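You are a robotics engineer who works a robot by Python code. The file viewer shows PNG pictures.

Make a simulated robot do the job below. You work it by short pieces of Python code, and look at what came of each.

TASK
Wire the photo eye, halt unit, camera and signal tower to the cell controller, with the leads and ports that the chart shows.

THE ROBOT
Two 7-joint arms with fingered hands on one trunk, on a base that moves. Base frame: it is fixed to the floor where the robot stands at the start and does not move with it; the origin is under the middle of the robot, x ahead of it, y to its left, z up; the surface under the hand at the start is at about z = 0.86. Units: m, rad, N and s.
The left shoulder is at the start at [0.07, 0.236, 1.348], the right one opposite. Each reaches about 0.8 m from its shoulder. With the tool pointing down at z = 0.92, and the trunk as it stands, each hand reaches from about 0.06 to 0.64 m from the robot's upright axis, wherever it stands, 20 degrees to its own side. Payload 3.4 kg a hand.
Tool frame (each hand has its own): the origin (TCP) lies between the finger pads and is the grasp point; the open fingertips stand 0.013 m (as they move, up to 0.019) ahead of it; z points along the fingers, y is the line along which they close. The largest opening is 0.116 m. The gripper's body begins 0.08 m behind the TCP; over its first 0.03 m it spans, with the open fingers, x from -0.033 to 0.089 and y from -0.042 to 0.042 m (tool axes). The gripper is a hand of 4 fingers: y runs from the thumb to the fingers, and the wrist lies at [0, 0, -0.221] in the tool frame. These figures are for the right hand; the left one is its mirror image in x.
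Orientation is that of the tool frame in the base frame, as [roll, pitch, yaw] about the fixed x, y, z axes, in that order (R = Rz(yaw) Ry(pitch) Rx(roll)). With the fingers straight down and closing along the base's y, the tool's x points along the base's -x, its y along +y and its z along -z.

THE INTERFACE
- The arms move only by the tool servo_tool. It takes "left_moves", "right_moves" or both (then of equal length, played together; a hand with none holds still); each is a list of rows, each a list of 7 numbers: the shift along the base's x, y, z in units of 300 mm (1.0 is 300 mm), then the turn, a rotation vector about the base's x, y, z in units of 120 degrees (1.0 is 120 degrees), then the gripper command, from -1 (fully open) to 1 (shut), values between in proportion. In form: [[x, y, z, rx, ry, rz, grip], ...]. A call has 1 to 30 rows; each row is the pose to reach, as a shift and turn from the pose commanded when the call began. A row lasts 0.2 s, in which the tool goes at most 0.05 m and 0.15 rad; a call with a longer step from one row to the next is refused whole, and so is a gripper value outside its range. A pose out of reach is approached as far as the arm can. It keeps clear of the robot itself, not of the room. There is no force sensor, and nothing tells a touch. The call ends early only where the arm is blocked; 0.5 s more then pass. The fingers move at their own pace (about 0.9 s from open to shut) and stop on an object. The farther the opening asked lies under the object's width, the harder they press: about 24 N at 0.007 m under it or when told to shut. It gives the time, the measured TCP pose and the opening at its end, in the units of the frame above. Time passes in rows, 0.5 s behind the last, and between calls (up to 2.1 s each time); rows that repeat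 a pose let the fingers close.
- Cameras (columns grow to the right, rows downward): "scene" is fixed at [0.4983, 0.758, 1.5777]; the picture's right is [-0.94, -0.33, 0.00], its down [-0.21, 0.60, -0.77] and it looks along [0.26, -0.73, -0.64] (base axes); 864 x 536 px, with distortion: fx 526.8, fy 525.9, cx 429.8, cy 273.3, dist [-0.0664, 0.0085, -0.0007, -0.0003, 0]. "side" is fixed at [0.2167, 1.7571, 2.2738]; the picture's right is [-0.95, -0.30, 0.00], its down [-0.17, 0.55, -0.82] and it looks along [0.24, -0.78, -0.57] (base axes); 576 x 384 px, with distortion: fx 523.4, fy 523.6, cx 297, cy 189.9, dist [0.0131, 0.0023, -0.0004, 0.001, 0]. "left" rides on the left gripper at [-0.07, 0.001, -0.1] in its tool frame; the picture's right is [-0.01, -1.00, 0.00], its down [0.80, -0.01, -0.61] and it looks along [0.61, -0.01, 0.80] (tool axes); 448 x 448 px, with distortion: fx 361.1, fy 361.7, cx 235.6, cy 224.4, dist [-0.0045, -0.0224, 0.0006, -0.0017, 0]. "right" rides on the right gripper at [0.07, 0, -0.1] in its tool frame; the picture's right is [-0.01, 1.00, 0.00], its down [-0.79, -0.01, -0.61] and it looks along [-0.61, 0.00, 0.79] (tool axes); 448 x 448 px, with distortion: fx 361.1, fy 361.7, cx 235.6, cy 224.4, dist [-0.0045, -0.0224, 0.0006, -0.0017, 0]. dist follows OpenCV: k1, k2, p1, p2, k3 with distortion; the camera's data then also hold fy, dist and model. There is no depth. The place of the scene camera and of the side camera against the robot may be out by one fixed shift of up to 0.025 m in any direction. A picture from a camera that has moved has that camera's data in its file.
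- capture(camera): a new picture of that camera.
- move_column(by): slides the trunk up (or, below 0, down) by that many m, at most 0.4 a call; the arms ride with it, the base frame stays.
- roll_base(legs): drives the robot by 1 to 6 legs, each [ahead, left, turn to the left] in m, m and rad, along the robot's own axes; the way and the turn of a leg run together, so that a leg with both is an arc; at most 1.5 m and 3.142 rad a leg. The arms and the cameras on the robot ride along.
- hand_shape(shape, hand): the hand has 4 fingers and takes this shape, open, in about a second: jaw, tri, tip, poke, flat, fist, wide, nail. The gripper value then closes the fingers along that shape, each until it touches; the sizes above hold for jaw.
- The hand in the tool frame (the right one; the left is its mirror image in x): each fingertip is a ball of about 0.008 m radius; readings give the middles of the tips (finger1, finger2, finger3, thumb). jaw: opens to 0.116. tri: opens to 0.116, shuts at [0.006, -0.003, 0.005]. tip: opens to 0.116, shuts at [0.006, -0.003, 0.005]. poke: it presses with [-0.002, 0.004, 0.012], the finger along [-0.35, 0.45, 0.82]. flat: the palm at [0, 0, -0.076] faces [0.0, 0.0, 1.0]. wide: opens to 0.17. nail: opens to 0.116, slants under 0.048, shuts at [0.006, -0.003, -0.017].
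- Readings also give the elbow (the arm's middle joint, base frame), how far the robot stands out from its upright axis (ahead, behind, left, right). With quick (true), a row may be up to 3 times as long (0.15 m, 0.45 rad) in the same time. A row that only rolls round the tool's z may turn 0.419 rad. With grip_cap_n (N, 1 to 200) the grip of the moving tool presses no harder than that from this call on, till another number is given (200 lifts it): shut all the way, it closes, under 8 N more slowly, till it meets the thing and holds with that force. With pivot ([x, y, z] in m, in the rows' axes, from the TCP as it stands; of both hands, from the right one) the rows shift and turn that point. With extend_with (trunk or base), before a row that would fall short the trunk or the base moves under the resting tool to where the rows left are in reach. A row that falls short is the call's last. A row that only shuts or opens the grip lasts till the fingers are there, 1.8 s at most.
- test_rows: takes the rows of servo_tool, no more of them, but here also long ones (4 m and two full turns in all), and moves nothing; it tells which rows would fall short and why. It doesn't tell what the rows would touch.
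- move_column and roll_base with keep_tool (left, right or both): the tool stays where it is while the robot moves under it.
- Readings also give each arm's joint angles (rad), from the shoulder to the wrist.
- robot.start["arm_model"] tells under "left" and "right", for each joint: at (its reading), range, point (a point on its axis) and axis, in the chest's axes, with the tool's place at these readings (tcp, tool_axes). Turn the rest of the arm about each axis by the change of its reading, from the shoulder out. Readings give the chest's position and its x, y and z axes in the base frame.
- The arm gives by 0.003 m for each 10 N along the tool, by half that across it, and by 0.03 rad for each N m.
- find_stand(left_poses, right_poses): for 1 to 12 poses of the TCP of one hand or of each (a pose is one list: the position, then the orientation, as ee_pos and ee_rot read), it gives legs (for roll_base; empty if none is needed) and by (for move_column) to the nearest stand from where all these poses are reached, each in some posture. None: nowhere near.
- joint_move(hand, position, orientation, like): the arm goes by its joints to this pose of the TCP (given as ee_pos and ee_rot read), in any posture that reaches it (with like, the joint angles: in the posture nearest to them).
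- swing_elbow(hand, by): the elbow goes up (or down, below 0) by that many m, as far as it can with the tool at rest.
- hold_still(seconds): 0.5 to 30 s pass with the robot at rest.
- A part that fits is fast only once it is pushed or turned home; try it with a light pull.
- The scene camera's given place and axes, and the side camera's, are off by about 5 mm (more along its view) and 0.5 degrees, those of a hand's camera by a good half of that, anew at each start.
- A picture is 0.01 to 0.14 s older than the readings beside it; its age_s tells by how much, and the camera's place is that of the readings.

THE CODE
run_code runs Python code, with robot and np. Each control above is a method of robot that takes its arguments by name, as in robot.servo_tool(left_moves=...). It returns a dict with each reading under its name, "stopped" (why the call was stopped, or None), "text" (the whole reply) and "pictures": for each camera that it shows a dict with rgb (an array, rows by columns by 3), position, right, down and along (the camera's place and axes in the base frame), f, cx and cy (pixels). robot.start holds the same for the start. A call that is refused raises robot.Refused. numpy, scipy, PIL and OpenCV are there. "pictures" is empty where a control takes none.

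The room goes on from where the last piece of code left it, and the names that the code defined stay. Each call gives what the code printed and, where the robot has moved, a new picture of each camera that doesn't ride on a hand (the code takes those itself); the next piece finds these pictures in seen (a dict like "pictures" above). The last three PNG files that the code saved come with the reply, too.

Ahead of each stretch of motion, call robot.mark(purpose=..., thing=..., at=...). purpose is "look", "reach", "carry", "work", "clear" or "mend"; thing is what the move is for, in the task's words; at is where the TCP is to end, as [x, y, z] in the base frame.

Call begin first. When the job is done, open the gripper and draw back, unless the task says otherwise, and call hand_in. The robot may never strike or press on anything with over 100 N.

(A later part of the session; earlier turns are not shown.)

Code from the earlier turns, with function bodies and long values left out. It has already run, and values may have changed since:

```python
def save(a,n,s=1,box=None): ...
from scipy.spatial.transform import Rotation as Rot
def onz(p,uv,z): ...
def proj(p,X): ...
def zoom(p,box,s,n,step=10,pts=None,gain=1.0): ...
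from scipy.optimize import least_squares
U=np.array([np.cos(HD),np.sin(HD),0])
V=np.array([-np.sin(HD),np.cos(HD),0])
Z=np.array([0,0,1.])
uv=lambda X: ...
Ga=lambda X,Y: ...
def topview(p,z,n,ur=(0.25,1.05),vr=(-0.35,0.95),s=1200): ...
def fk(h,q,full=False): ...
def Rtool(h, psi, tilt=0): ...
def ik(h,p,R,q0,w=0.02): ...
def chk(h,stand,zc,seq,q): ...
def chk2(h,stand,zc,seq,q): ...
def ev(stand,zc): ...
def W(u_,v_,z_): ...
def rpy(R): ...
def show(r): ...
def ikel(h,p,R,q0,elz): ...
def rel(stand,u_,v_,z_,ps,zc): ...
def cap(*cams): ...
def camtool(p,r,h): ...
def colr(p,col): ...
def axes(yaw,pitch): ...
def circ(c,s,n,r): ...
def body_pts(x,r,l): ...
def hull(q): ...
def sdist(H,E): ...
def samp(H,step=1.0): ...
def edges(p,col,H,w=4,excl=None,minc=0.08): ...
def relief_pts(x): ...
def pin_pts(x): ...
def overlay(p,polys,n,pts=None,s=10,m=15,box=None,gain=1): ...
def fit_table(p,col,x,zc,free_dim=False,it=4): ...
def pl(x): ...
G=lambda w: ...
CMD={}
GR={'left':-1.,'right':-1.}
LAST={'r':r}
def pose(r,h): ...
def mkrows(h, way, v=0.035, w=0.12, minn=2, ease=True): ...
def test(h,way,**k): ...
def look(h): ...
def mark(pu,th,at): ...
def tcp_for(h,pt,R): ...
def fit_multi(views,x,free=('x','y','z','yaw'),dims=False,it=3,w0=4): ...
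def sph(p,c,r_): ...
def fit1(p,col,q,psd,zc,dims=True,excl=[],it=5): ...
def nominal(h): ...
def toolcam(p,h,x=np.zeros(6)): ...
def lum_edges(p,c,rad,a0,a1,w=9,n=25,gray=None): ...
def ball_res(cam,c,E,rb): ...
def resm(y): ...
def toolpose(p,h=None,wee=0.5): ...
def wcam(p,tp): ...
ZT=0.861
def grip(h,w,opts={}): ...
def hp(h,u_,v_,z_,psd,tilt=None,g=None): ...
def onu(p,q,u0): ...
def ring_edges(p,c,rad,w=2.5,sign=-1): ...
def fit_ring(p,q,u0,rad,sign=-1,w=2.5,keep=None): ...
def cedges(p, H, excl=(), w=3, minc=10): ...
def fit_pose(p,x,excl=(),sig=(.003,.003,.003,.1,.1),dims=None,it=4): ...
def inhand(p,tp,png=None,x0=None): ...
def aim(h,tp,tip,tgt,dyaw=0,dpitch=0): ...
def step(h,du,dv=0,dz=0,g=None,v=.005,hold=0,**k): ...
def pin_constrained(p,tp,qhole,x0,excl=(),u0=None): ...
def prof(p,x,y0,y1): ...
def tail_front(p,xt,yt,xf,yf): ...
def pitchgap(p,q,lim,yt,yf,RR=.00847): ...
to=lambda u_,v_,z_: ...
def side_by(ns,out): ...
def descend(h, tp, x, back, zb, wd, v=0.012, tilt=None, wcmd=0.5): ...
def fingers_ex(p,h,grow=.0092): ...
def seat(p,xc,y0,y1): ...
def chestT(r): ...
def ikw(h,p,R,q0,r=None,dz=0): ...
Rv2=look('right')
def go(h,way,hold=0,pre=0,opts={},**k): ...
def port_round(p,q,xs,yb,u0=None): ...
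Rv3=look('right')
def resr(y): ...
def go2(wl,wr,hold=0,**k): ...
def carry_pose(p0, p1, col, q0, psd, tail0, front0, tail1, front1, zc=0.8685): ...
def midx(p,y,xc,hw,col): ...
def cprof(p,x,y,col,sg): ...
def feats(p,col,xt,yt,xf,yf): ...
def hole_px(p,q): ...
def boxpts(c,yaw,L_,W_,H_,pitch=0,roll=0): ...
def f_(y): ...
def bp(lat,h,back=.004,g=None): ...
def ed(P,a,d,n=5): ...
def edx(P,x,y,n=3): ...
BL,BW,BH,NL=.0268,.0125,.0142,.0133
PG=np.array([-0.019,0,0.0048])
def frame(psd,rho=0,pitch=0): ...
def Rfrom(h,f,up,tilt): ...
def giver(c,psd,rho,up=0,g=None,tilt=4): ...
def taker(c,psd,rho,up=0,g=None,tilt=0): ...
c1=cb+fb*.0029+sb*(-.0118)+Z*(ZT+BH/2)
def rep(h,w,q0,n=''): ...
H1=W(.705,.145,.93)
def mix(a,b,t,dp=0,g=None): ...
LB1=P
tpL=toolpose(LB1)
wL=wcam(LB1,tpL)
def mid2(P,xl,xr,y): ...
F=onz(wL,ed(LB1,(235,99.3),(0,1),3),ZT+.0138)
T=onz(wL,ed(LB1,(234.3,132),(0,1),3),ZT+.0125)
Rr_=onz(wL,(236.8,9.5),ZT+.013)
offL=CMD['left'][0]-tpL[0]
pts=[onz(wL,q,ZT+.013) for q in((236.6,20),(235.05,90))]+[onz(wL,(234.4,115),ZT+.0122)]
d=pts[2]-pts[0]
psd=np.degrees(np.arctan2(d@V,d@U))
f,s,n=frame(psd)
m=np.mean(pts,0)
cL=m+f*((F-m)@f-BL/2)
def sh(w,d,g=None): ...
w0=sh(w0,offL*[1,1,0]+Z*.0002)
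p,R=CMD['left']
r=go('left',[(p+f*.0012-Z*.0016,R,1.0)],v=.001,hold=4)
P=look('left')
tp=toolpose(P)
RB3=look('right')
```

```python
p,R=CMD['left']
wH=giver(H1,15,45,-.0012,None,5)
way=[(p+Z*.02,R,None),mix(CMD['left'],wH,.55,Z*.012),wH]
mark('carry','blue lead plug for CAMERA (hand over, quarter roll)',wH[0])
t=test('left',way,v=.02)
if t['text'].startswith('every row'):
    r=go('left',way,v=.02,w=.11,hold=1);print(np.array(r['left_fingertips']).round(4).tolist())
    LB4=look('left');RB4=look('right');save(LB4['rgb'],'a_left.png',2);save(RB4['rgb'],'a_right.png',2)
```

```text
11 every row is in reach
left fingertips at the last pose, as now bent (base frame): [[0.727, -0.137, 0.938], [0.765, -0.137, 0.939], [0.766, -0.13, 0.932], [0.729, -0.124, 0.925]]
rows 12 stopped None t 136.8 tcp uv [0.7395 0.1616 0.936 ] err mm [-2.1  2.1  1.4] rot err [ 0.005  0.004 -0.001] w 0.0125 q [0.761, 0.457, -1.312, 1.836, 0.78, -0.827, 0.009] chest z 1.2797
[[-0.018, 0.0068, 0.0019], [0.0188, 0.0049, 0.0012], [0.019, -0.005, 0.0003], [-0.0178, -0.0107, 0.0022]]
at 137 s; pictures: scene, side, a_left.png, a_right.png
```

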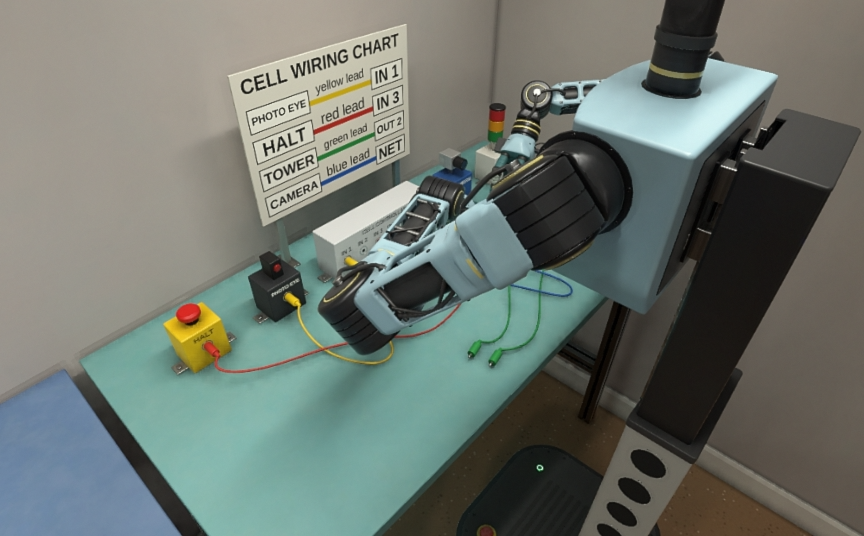

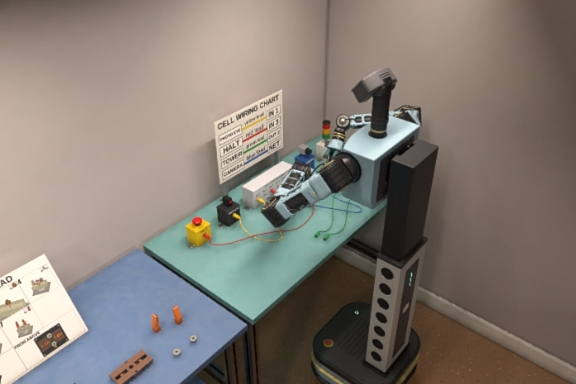

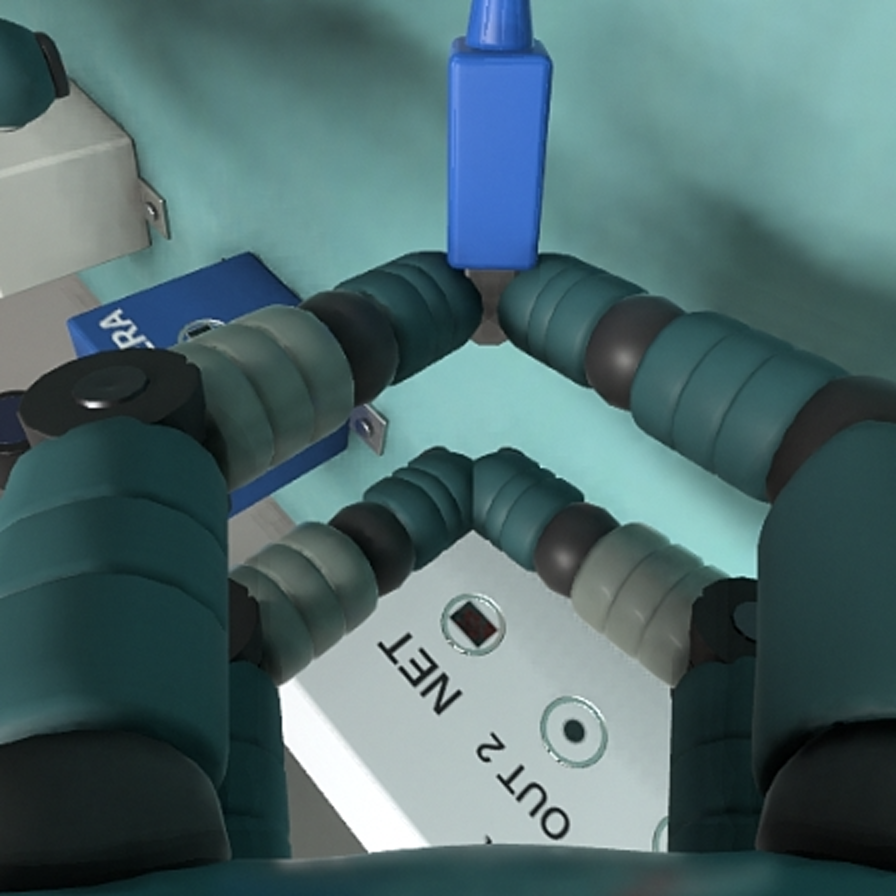

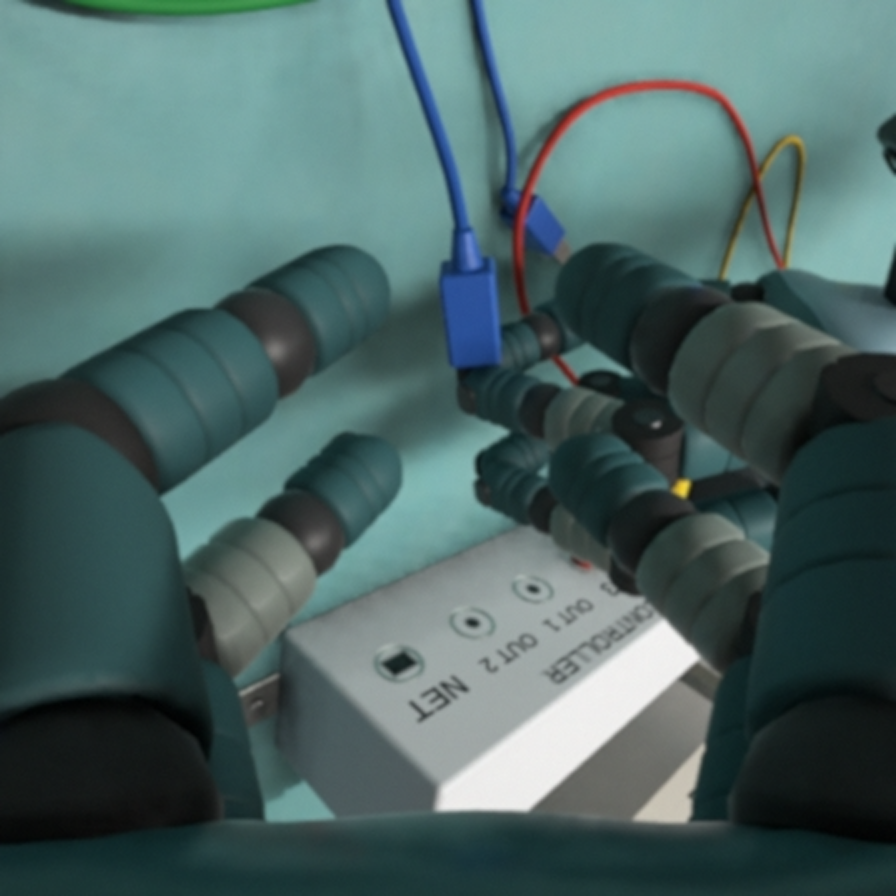

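```python
sph=np.array([[np.cos(a)*np.cos(b),np.sin(a)*np.cos(b),np.sin(b)] for a in np.arange(0,6.28,.3927) for b in(-1.2,-.8,-.4,0,.4,.8,1.2)]+[[0,0,1],[0,0,-1]])
def rbox(c,M,d,rc=.0012):
    K=np.array([[a,b,e] for a in(-1,1) for b in(-1,1) for e in(-1,1)])*(np.array(d)/2-rc)
    return c+(K[:,None]+sph[None]*rc).reshape(-1,3)@M.T
def brel(c,M):
    an=np.arange(0,6.28,.4);return c+np.array([[x_,r_*np.cos(a),r_*np.sin(a)] for x_,r_ in((-BL/2,.0052),(-BL/2-.010,.0038)) for a in an])@M.T
def bnose(c,M):
    return c+np.array([[x_,a*(.004-k),b*(.00585-k)] for x_,k in((BL/2,0),(BL/2+NL-.002,0),(BL/2+NL,.002)) for a in(-1,1) for b in(-1,1)])@M.T
def fitbox(ws,c,M,d=None,free=False,excl=None,ws_=(8,5,3,2.5,2.5),sig=(.004,.15),rel=.0007):
    d=np.array(d or[BL,BW,BH]);c0,M0=c.copy(),M.copy();y=np.zeros(12)
    def un(y,i):return c0+y[:3]+(y[9:12] if i else 0),Rot.from_rotvec(y[3:6]).as_matrix()@M0,d+y[6:9]
    for k,wd in enumerate(ws_):
        Es=[edges(w,'b',hull(proj(w,rbox(*un(y,i)))),w=wd,excl=[hull(proj(w,brel(*un(y,i)[:2])))]+(excl[i] if excl else []),minc=.06) for i,w in enumerate(ws)]
        def f(y):return np.concatenate([sdist(hull(proj(w,rbox(*un(y,i)))),E) for i,(w,E) in enumerate(zip(ws,Es))]+[y[:3]/np.array(sig[0]),y[3:6]/sig[1],y[6:9]/(.001 if free and k>1 else 1e-5),y[9:]/rel])
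        s=least_squares(f,y,loss='soft_l1',f_scale=.4,x_scale=[.001]*3+[.03]*3+[.001]*6);y=s.x
    c,M,d=un(y,0);n=sum(map(len,Es));print('c',uv(c),'dims',(d*1e3).round(2),'rel',(uv(y[9:])*1e3).round(2),'rms',np.sqrt(np.mean(s.fun[:n]**2)).round(2),[len(e) for e in Es])
    return c,M,d,Es,y[9:]
def desc(M):
    f=M[:,0];psd=np.degrees(np.arctan2(f@V,f@U));pit=np.degrees(np.arcsin(f[2]));f_,s_,n_=frame(psd,0,pit)
    return round(psd,1),round(pit,1),round(np.degrees(np.arctan2(M[:,2]@s_,M[:,2]@n_)),1)
tpL=toolpose(LB4);tpR=toolpose(RB4);wL=wcam(LB4,tpL);wR=wcam(RB4,tpR)
M0=np.column_stack(frame(15,45))
c0=onz(wR,(236,160),.935);print(uv(c0))
cH,MH,dH,Es,rel=fitbox([wR,wL],H1+W(-.002,.002,0),M0,free=True,ws_=(10,7,4,3,2.5,2.5));print(desc(MH))
overlay(wR,[hull(proj(wR,rbox(cH,MH,dH))),hull(proj(wR,bnose(cH,MH)))],'t1.png',Es[0],s=5,box=[190,80,290,260],gain=1.3)
overlay(wL,[hull(proj(wL,rbox(cH+rel,MH,dH))),hull(proj(wL,bnose(cH+rel,MH)))],'t2.png',Es[1],s=5,box=[200,0,300,180],gain=1.1);side_by(['t1.png','t2.png'],'a1.png')
```

```text
[0.7031 0.1376 0.935 ]
c [0.7052 0.1462 0.9272] dims [27.64 12.86 15.46] rel [ 0.22  0.05 -0.18] rms 0.39 [133, 274]
(np.float64(17.8), np.float64(3.8), np.float64(44.5))
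at 137 s; pictures: a1.png
```

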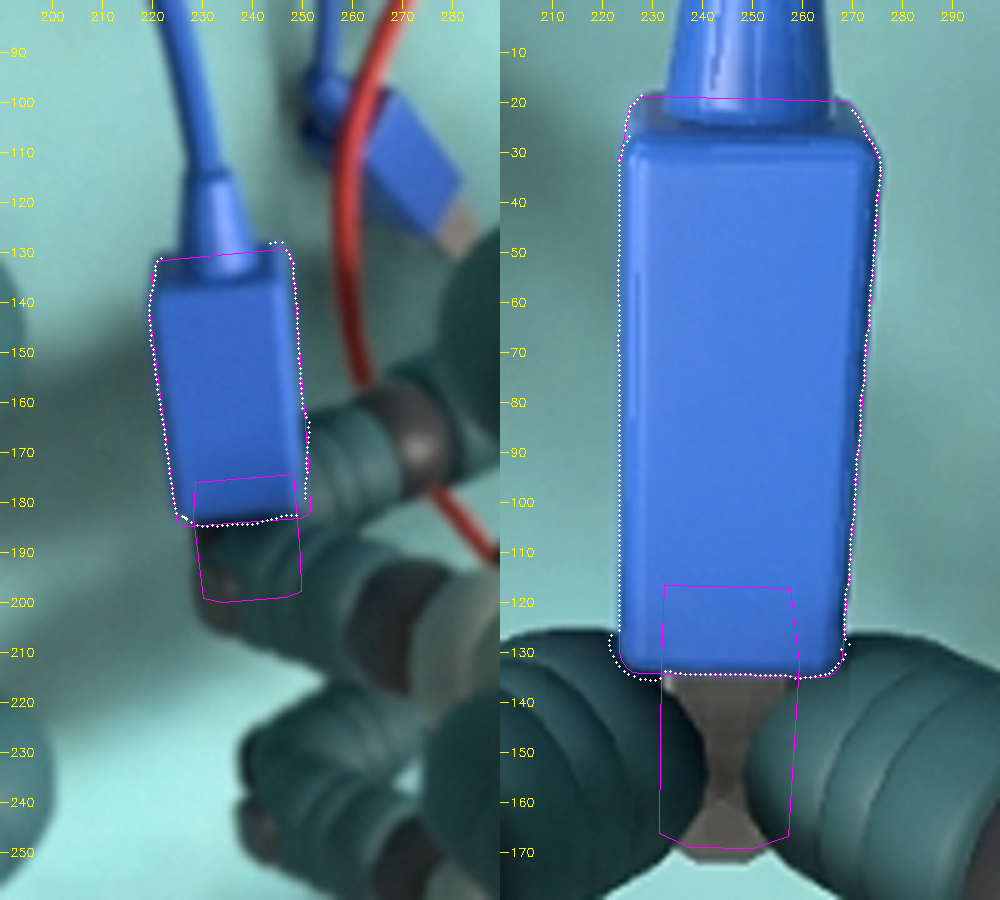

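```python
BL,BW,BH=.0272,.0126,.0150
PC=np.array([-.018,0,.002])
def takeM(c,M,up=0,g=None,tilt=5,back=.0045):
    R=Rfrom('right',M[:,0],-M[:,1],tilt);return (c-M[:,0]*back-M[:,1]*up-R@PC,R,g)
offR=CMD['right'][0]-tpR[0];print(uv(offR))
way=[sh(takeM(cH,MH,.03,G(.027)),offR),sh(takeM(cH,MH,0,G(.027)),offR)]
t=test('right',way,v=.015)
if t['text'].startswith('every row'):
    mark('reach','blue lead plug for CAMERA (take from left hand)',way[-1][0])
    r=go('right',way,v=.015,hold=1)
    LB5=look('left');RB5=look('right');save(LB5['rgb'],'a_left.png',2);save(RB5['rgb'],'a_right.png',2)
```

```text
[-0.0001  0.0007  0.0004]
7 every row is in reach
right fingertips at the last pose, as now bent (base frame): [[0.668, -0.11, 0.936], [0.706, -0.114, 0.941], [0.706, -0.145, 0.909], [0.668, -0.139, 0.905]]
rows 8 stopped None t 138.6 tcp uv [0.6842 0.139  0.9263] err mm [ 0.5 -0.7 -0.1] rot err [0.003 0.006 0.003] w 0.0261 q [0.557, 1.084, -1.04, 1.929, -1.332, 0.953, 1.716] chest z 1.2797
at 139 s; pictures: scene, side, a_left.png, a_right.png
```

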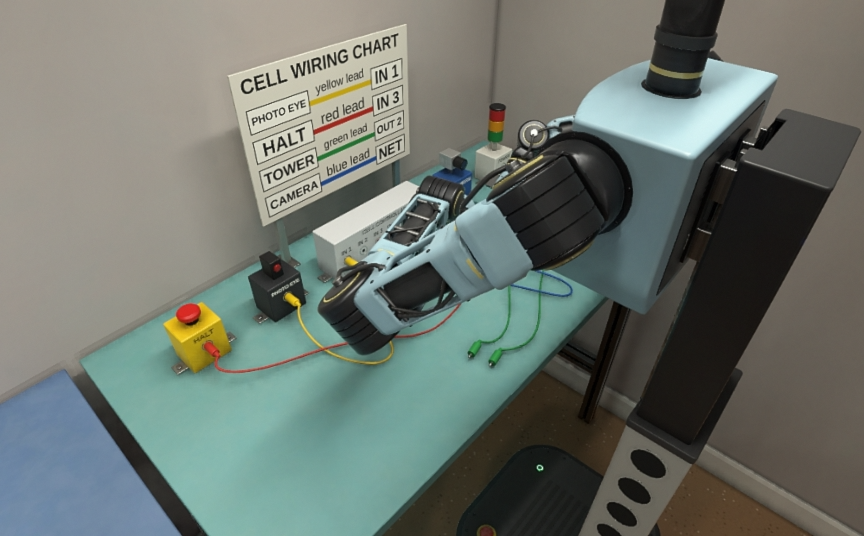

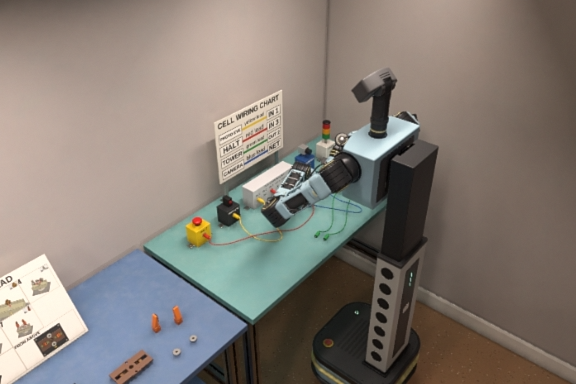

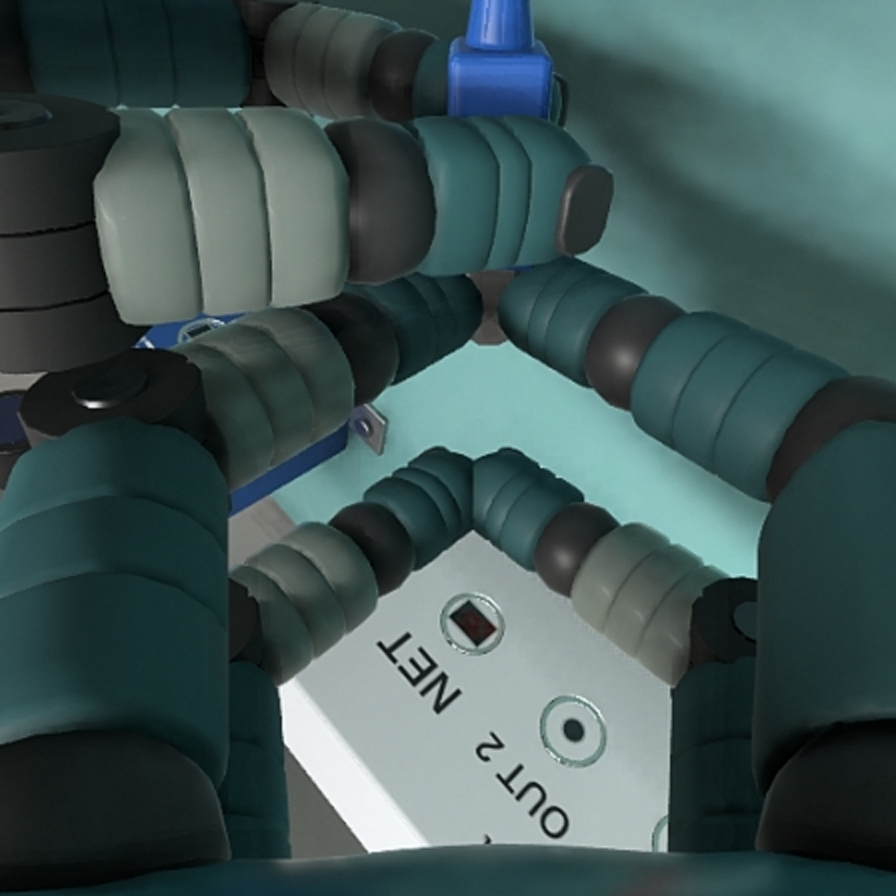

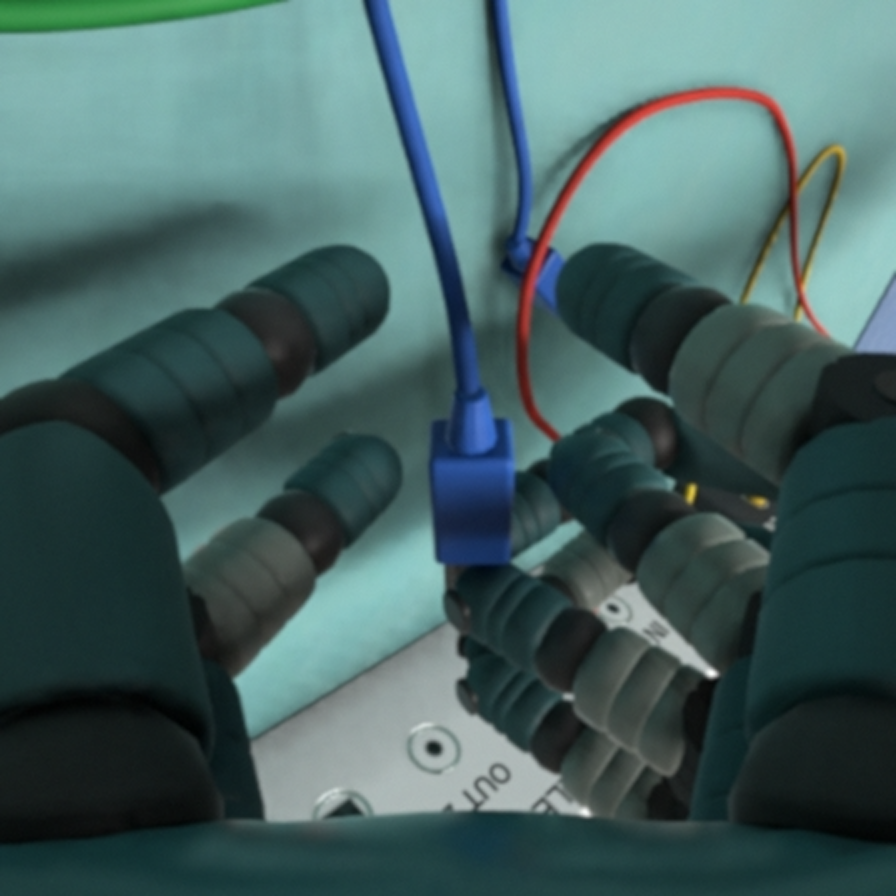

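```python
tpR=toolpose(RB5);wR=wcam(RB5,tpR);cH2,MH2,_,Es,_=fitbox([wR],cH,MH,sig=(.001,.02),ws_=(5,3,2.5));print(desc(MH2),(tpR[1].T@(cH2-tpR[0])*1e3).round(1))
p,R=CMD['right']
r=go('right',[(p-MH[:,2]*.0006,R,1.0)],v=.001,hold=4);print(np.array(r['right_fingertips']).round(4).tolist())
LB6=look('left');RB6=look('right');zoom(LB6,(120,0,340,200),4,'t1.png');zoom(RB6,(140,120,340,320),4,'t2.png',gain=1.3);side_by(['t1.png','t2.png'],'a1.png')
```

```text
c [0.7061 0.1478 0.9257] dims [27.2 12.6 15. ] rel [0. 0. 0.] rms 0.82 [167]
(np.float64(14.5), np.float64(7.5), np.float64(43.9)) [-22.9  -0.4   4.4]
rows 6 stopped None t 145.1 tcp uv [0.6839 0.1402 0.9258] err mm [-0.   0.8 -0.2] rot err [0.002 0.004 0.003] w 0.0129 q [0.557, 1.084, -1.042, 1.927, -1.333, 0.951, 1.714] chest z 1.2797
[[0.0189, 0.003, -0.0002], [-0.0193, 0.0131, 0.0045], [-0.0185, -0.0114, 0.0047], [0.0193, -0.0077, 0.0011]]
at 145 s; pictures: scene, side, a1.png
```

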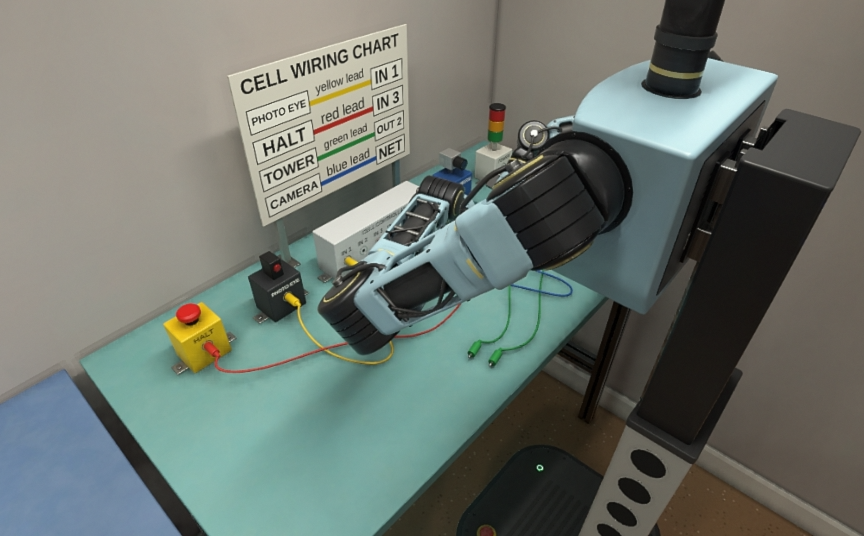

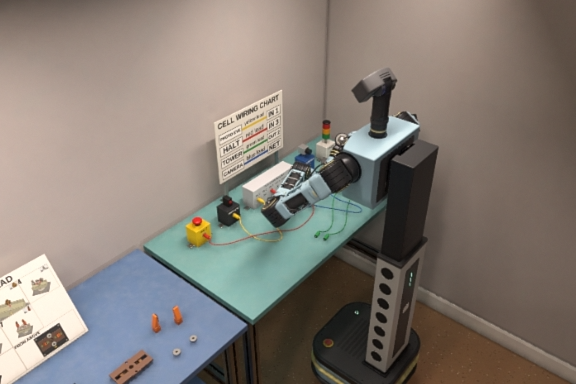

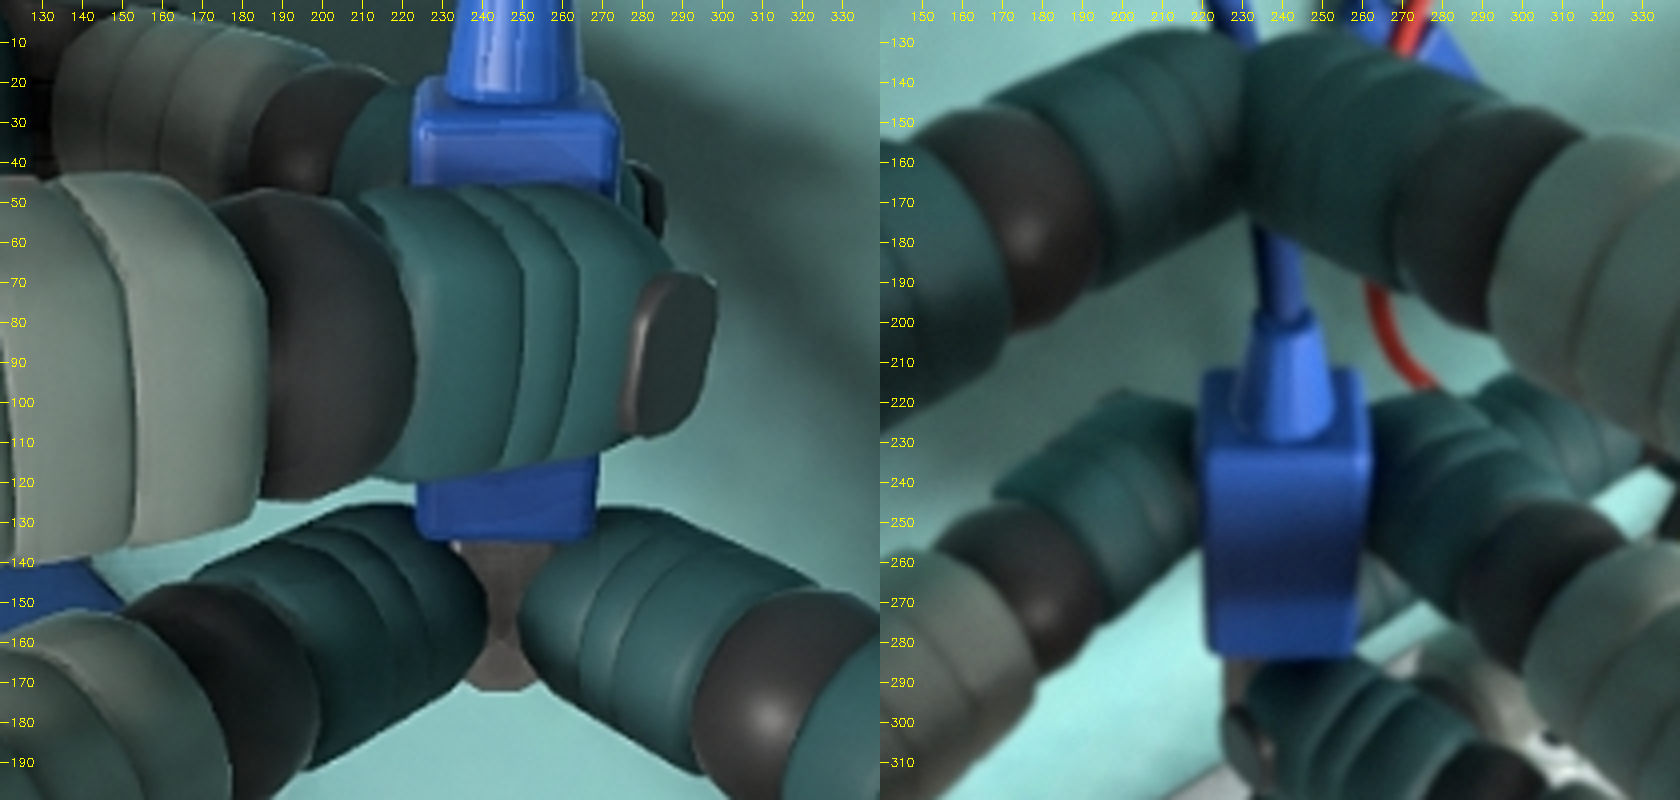

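```python
p,R=CMD['left'];nL=-R[:,2]
mark('clear','blue lead plug for CAMERA',p+nL*.045)
rows=[[0,0,0,0,0,0,G(.02)]]*3;GR['left']=G(.02)
r=go('left',[(p+nL*.045+MH[:,0]*.002,R,G(.02))],pre=3,v=.015)
print(np.array(r['right_fingertips']).round(4).tolist())
LB7=look('left');RB7=look('right');zoom(LB7,(120,0,340,200),4,'t1.png');zoom(RB7,(140,120,340,320),4,'t2.png',gain=1.3);side_by(['t1.png','t2.png'],'a1.png')
```

```text
rows 7 stopped None t 147.8 tcp uv [0.73   0.1923 0.9669] err mm [-1.5  2.5  0.5] rot err [ 0.005  0.004 -0.001] w 0.02 q [0.777, 0.586, -1.269, 2.004, 0.833, -0.883, 0.026] chest z 1.2797
[[0.0189, 0.003, -0.0002], [-0.0193, 0.0131, 0.0045], [-0.0185, -0.0114, 0.0047], [0.0193, -0.0077, 0.0011]]
at 148 s; pictures: scene, side, a1.png
```

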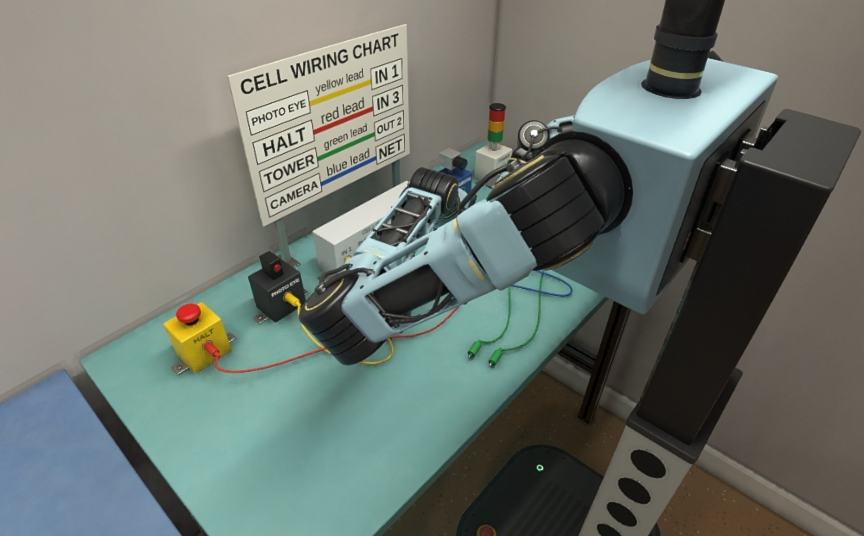

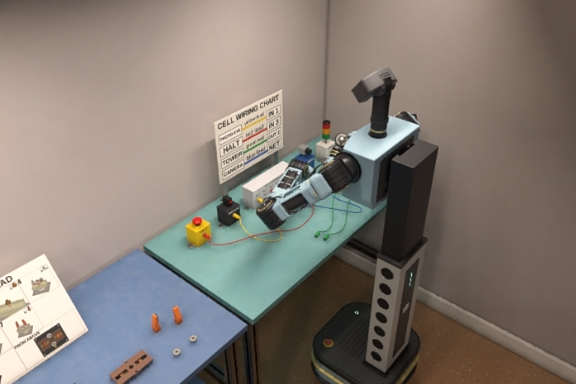

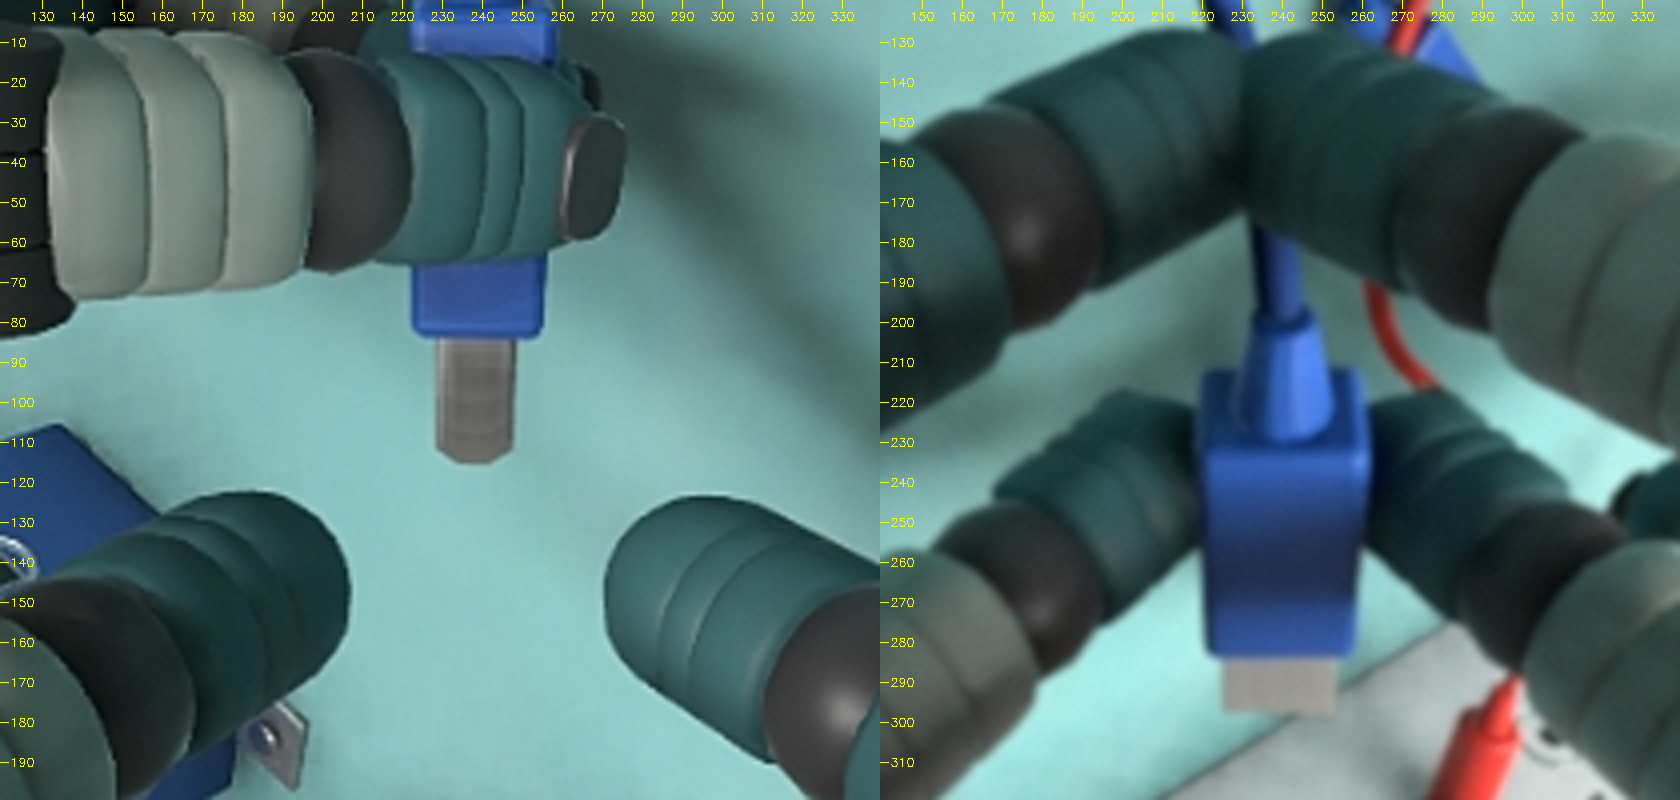

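```python
box=lambda x0,y0,x1,y1:hull(np.array([[x0,y0],[x1,y0],[x1,y1],[x0,y1]],float))
tpR=toolpose(RB7);wR=wcam(RB7,tpR);tpL=toolpose(LB7);wL=wcam(LB7,tpL)
def E1(P,q,d,n=2):return ed(P,q,d,n)
# hand-picked silhouette points: (camera, part, point)
ptsR_b=[E1(RB7,q,(1,0)) for q in((220,262),(220.5,278),(259.7,262),(258.7,278))]+[E1(RB7,(x,283.5),(0,1)) for x in(230,240,250)]+[E1(RB7,(x,212),(0,1)) for x in(224,255)]
ptsR_n=[E1(RB7,q,(1,0)) for q in((225,288),(225,294),(253.3,288),(253.2,294))]+[E1(RB7,(x,297.3),(0,1)) for x in(230,240,249)]
ptsL_b=[np.array(q) for q in((222.2,6),(258.3,6),(222.4,72),(255.8,72),(222.5,78),(255.5,78))]+[E1(LB7,(x,83.7),(0,1)) for x in(232,239,246)]
ptsL_n=[E1(LB7,q,(1,0)) for q in((228.5,90),(248.3,90),(228.4,106),(247.8,106))]+[E1(LB7,(238,115.3),(0,1))]
print(np.round(ptsR_b,1).tolist(),np.round(ptsR_n,1).tolist(),np.round(ptsL_n,1).tolist())
def bnose(c,M,nl=None,L=None):
    nl=nl or NL;L=L or BL
    return c+np.array([[x_,a*(.004-k),b*.00585] for x_,k in((L/2,0),(L/2+nl-.0018,0),(L/2+nl,.0021)) for a in(-1,1) for b in(-1,1)])@M.T
def fitpts(views,c0,M0,free=False,sig=(.004,.15),rel=.001):
    d=np.array([BL,BW,BH])
    def un(y,i):return c0+y[:3]+(y[10:13] if i else 0),Rot.from_rotvec(y[3:6]).as_matrix()@M0,d+y[6:9]
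    def f(y):
        o=[]
        for i,(w,pb,pn) in enumerate(views):
            c,M,dd=un(y,i);o+=[sdist(hull(proj(w,rbox(c,M,dd))),np.array(pb)),sdist(hull(proj(w,bnose(c,M,NL+y[9],dd[0]))),np.array(pn))]
        return np.concatenate(o+[.3*y[:3]/sig[0],.3*y[3:6]/sig[1],.3*y[6:10]/(.0007 if free else 1e-5),.3*y[10:]/rel])
    s=least_squares(f,np.zeros(13),x_scale=[.001]*3+[.03]*3+[.001]*7);c,M,dd=un(s.x,0)
    print('c',uv(c),desc(M),'dims',(dd*1e3).round(2),round((NL+s.x[9])*1e3,2),'rel',(uv(s.x[10:])*1e3).round(2),'res',s.fun[:-13].round(1))
    return c,M,dd,NL+s.x[9]
cI,MI,dI,nI=fitpts([(wR,ptsR_b,ptsR_n),(wL,ptsL_b,ptsL_n)],cH,MH,True)
print('in tool',(tpR[1].T@(cI-tpR[0])*1e3).round(1),(tpR[1].T@MI).round(3))
```

```text
[[220.0, 262.0], [220.6, 278.0], [259.4, 262.0], [258.2, 278.0], [230.0, 283.9], [240.0, 283.9], [250.0, 283.8], [224.0, 212.0], [255.0, 211.5]] [[224.8, 288.0], [225.0, 294.0], [253.8, 288.0], [253.4, 294.0], [230.0, 297.5], [240.0, 298.0], [249.0, 298.2]] [[228.2, 90.0], [248.6, 90.0], [228.4, 106.0], [247.9, 106.0], [238.0, 115.5]]
c [0.7047 0.1461 0.9285] (np.float64(17.3), np.float64(3.1), np.float64(44.4)) dims [27.49 12.63 14.62] 12.95 rel [ 0.91  0.13 -0.89] res [-0.   0.  -0.  -0.1 -0.1 -0.1 -0.2 -0.2  0.3 -0.  -0.1  0.1  0.  -0.2  0.3  0.5  0.  -0.3  0.   0.3 -0.   0.3  0.1  0.2  0.   0.2 -0.1 -0.1 -0.1
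 -0.4]
in tool [-21.4   0.9   1.4] [[-0.996  0.084 -0.012]
 [-0.012 -0.001  1.   ]
 [ 0.084  0.996  0.002]]
at 148 s; pictures: none, as the robot has not moved
```

```python
BL,BW,BH,NL=.0274,.0126,.0146,.013
cT=tpR[1].T@(cI-tpR[0]);MT=tpR[1].T@MI
def place(tip,cT,MT,pitch=0,yaw=0):
    M=np.column_stack(frame(yaw,90,pitch));R=M@MT.T;c=tip-M[:,0]*(BL/2+NL);return (c-R@cT,R,None)
wC=place(W(.848,.014,.9052),cT,MT)
wr=[mix(CMD['right'],wC,.5,Z*.008-U*.012),mix(CMD['right'],wC,.92,Z*.003-U*.008),wC]
c2=W(.693,.2407,.8683);gl=giver(c2,58,0,.030,G(.019),5)
wl=[mix(CMD['left'],gl,.6,Z*.012+V*.01),gl]
mark('carry','blue lead plug to CAMERA',wC[0])
r=go2(wl,wr,v=.02,w=.1,hold=1)
LB8=look('left');RB8=look('right');save(LB8['rgb'],'a_left.png',2);save(RB8['rgb'],'a_right.png',2);zoom(RB8,(185,190,295,370),5,'a1.png',gain=1.4)
```

```text
every row is in reach
left fingertips at the last pose, as now bent (base frame): [[0.759, -0.04, 0.901], [0.789, -0.017, 0.903], [0.769, 0.011, 0.903], [0.739, -0.011, 0.9]]
right fingertips at the l
left 14 None [0.7139 0.2746 0.9067] [0.1 0.7 0.8] [0.86, 0.286, -1.295, 1.714, 0.84, -1.747, 0.719] 0.0202
right 14 None [0.8009 0.0125 0.9047] [ 1.1 -0.3 -0.1] [0.894, 0.899, -1.183, 1.71, -2.049, 1.403, 2.325] 0.0129
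at 151 s; pictures: scene, side, a_left.png, a_right.png, a1.png
```

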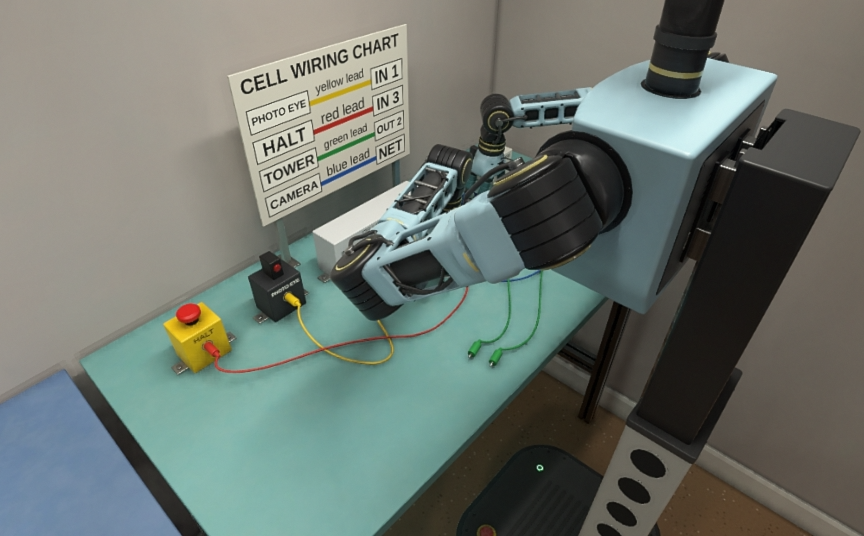

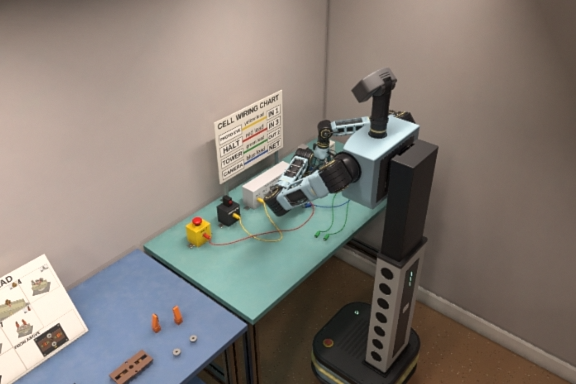

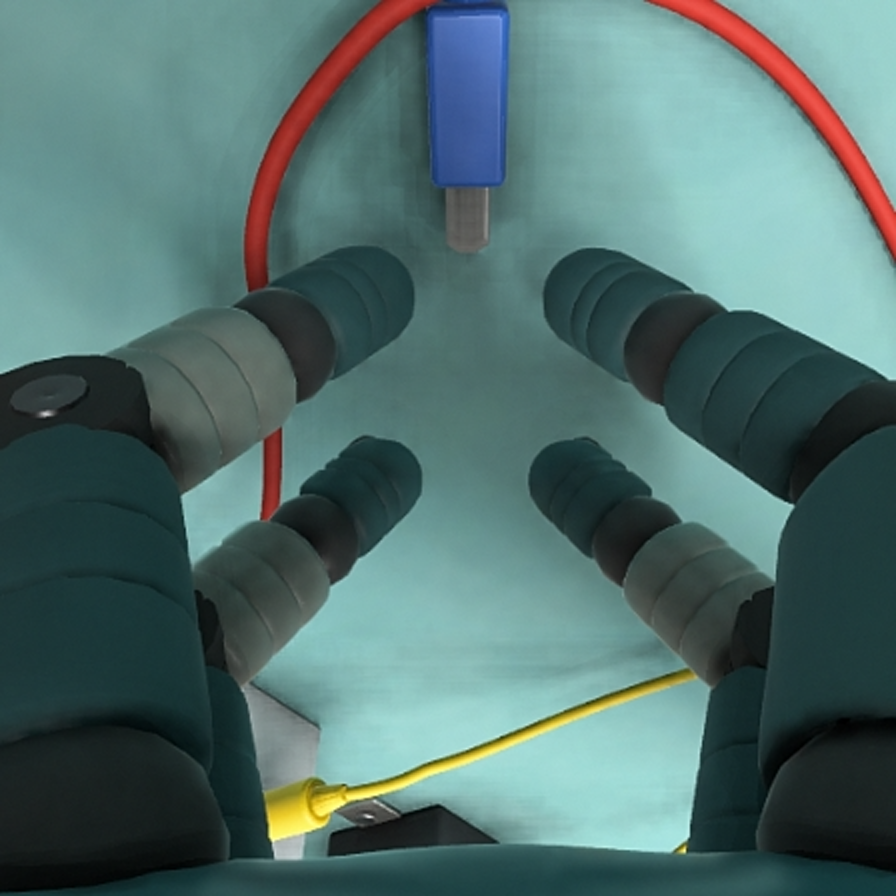

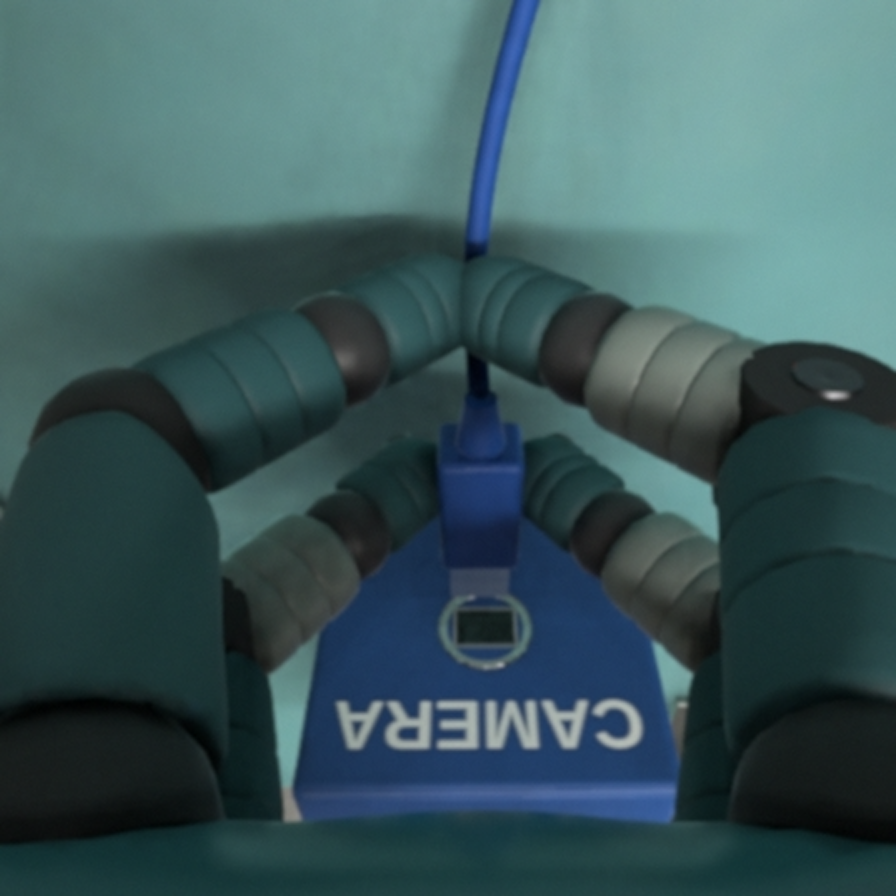

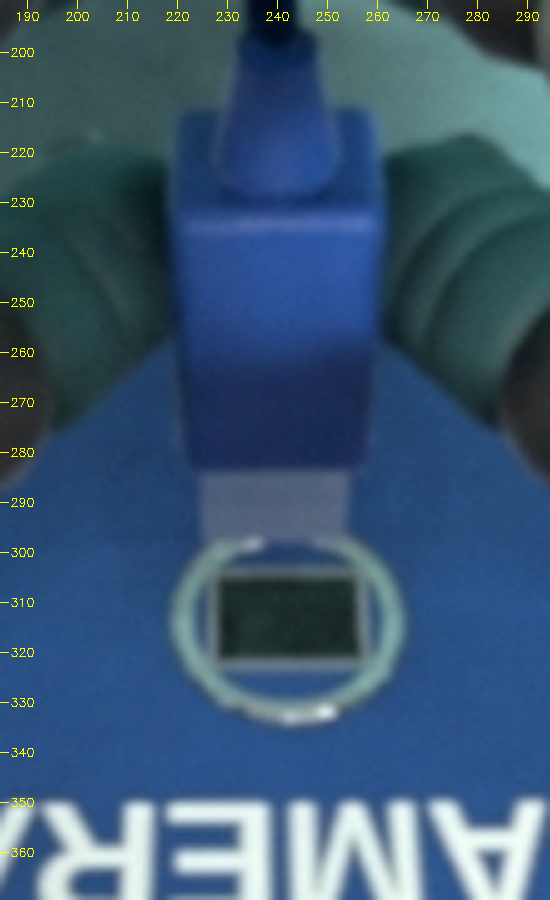

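```python
def rect(P,x0,x1,y0,y1,us=(.863,.865,.867)):
    w=wcam(P,toolpose(P));xm=(x0+x1)/2;ym=(y0+y1)/2
    a=E1(P,(x0,ym),(1,0),1.5);b=E1(P,(x1,ym),(1,0),1.5);c=[E1(P,(xm+k,y0),(0,1),1.5) for k in(-9,9)];d=[E1(P,(xm+k,y1),(0,1),1.5) for k in(-9,9)]
    print(a,b,c,d)
    for u0 in us:
        A,B=uv(onu(w,a,u0)),uv(onu(w,b,u0));C=[uv(onu(w,q,u0)) for q in c];D=[uv(onu(w,q,u0)) for q in d]
        print(u0,'v',round((A[1]+B[1])/2,4),'w',round(B[1]-A[1],4),'z',round((C[0][2]+C[1][2]+D[0][2]+D[1][2])/4,4),'h',round((D[0][2]+D[1][2]-C[0][2]-C[1][2])/2,4))
    return w
w=rect(RB8,228.3,256.5,304.5,321.3)
def tipnow(P):
    tp=toolpose(P);M=tp[1]@MT;c=tp[0]+tp[1]@cT;tip=c+M[:,0]*(BL/2+NL);print('tip',uv(tip),desc(M));return tp,c,M,tip
tp,c,M,tip=tipnow(RB8)
overlay(w,[hull(proj(w,rbox(c,M,[BL,BW,BH]))),hull(proj(w,bnose(c,M)))],'a1.png',None,s=7,box=[205,200,280,345],gain=1.5)
print([uv(onz(w,(x,ed(RB8,(x,391),(0,1),4)[1]),.945)) for x in(160,240,325)],[ed(RB8,(x,391),(0,1),4) for x in(160,240,325)])
for P in(Rv2,Rv3):
    try:
        w_=wcam(P,toolpose(P));print(proj(w_,W(.865,.014,.904)),proj(w_,W(.865,.014,ZT)))
    except Exception as e:print(e)
zoom(Rv3,(170,310,270,410),7,'a2.png')
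```

```text
[228.2 312.9] [255.9 312.9] [array([233.4, 305.3]), array([251.4, 305.3])] [array([233.4, 321.2]), array([251.4, 321.1])]
0.863 v 0.0142 w 0.0125 z 0.9056 h 0.0084
0.865 v 0.0143 w 0.0127 z 0.9042 h 0.0085
0.867 v 0.0143 w 0.0129 z 0.9029 h 0.0086
tip [0.8489 0.0127 0.9048] (np.float64(-0.1), np.float64(-0.2), np.float64(89.8))
[array([ 0.8551, -0.0159,  0.945 ]), array([0.853 , 0.0126, 0.945 ]), array([0.8527, 0.0427, 0.945 ])] [array([160. , 394.9]), array([240. , 391.9]), array([325. , 390.7])]
[219.3417 360.4624] [221.1697 318.6469]
[218.4203 361.7138] [220.3674 319.7322]
at 151 s; pictures: a1.png, a2.png
```

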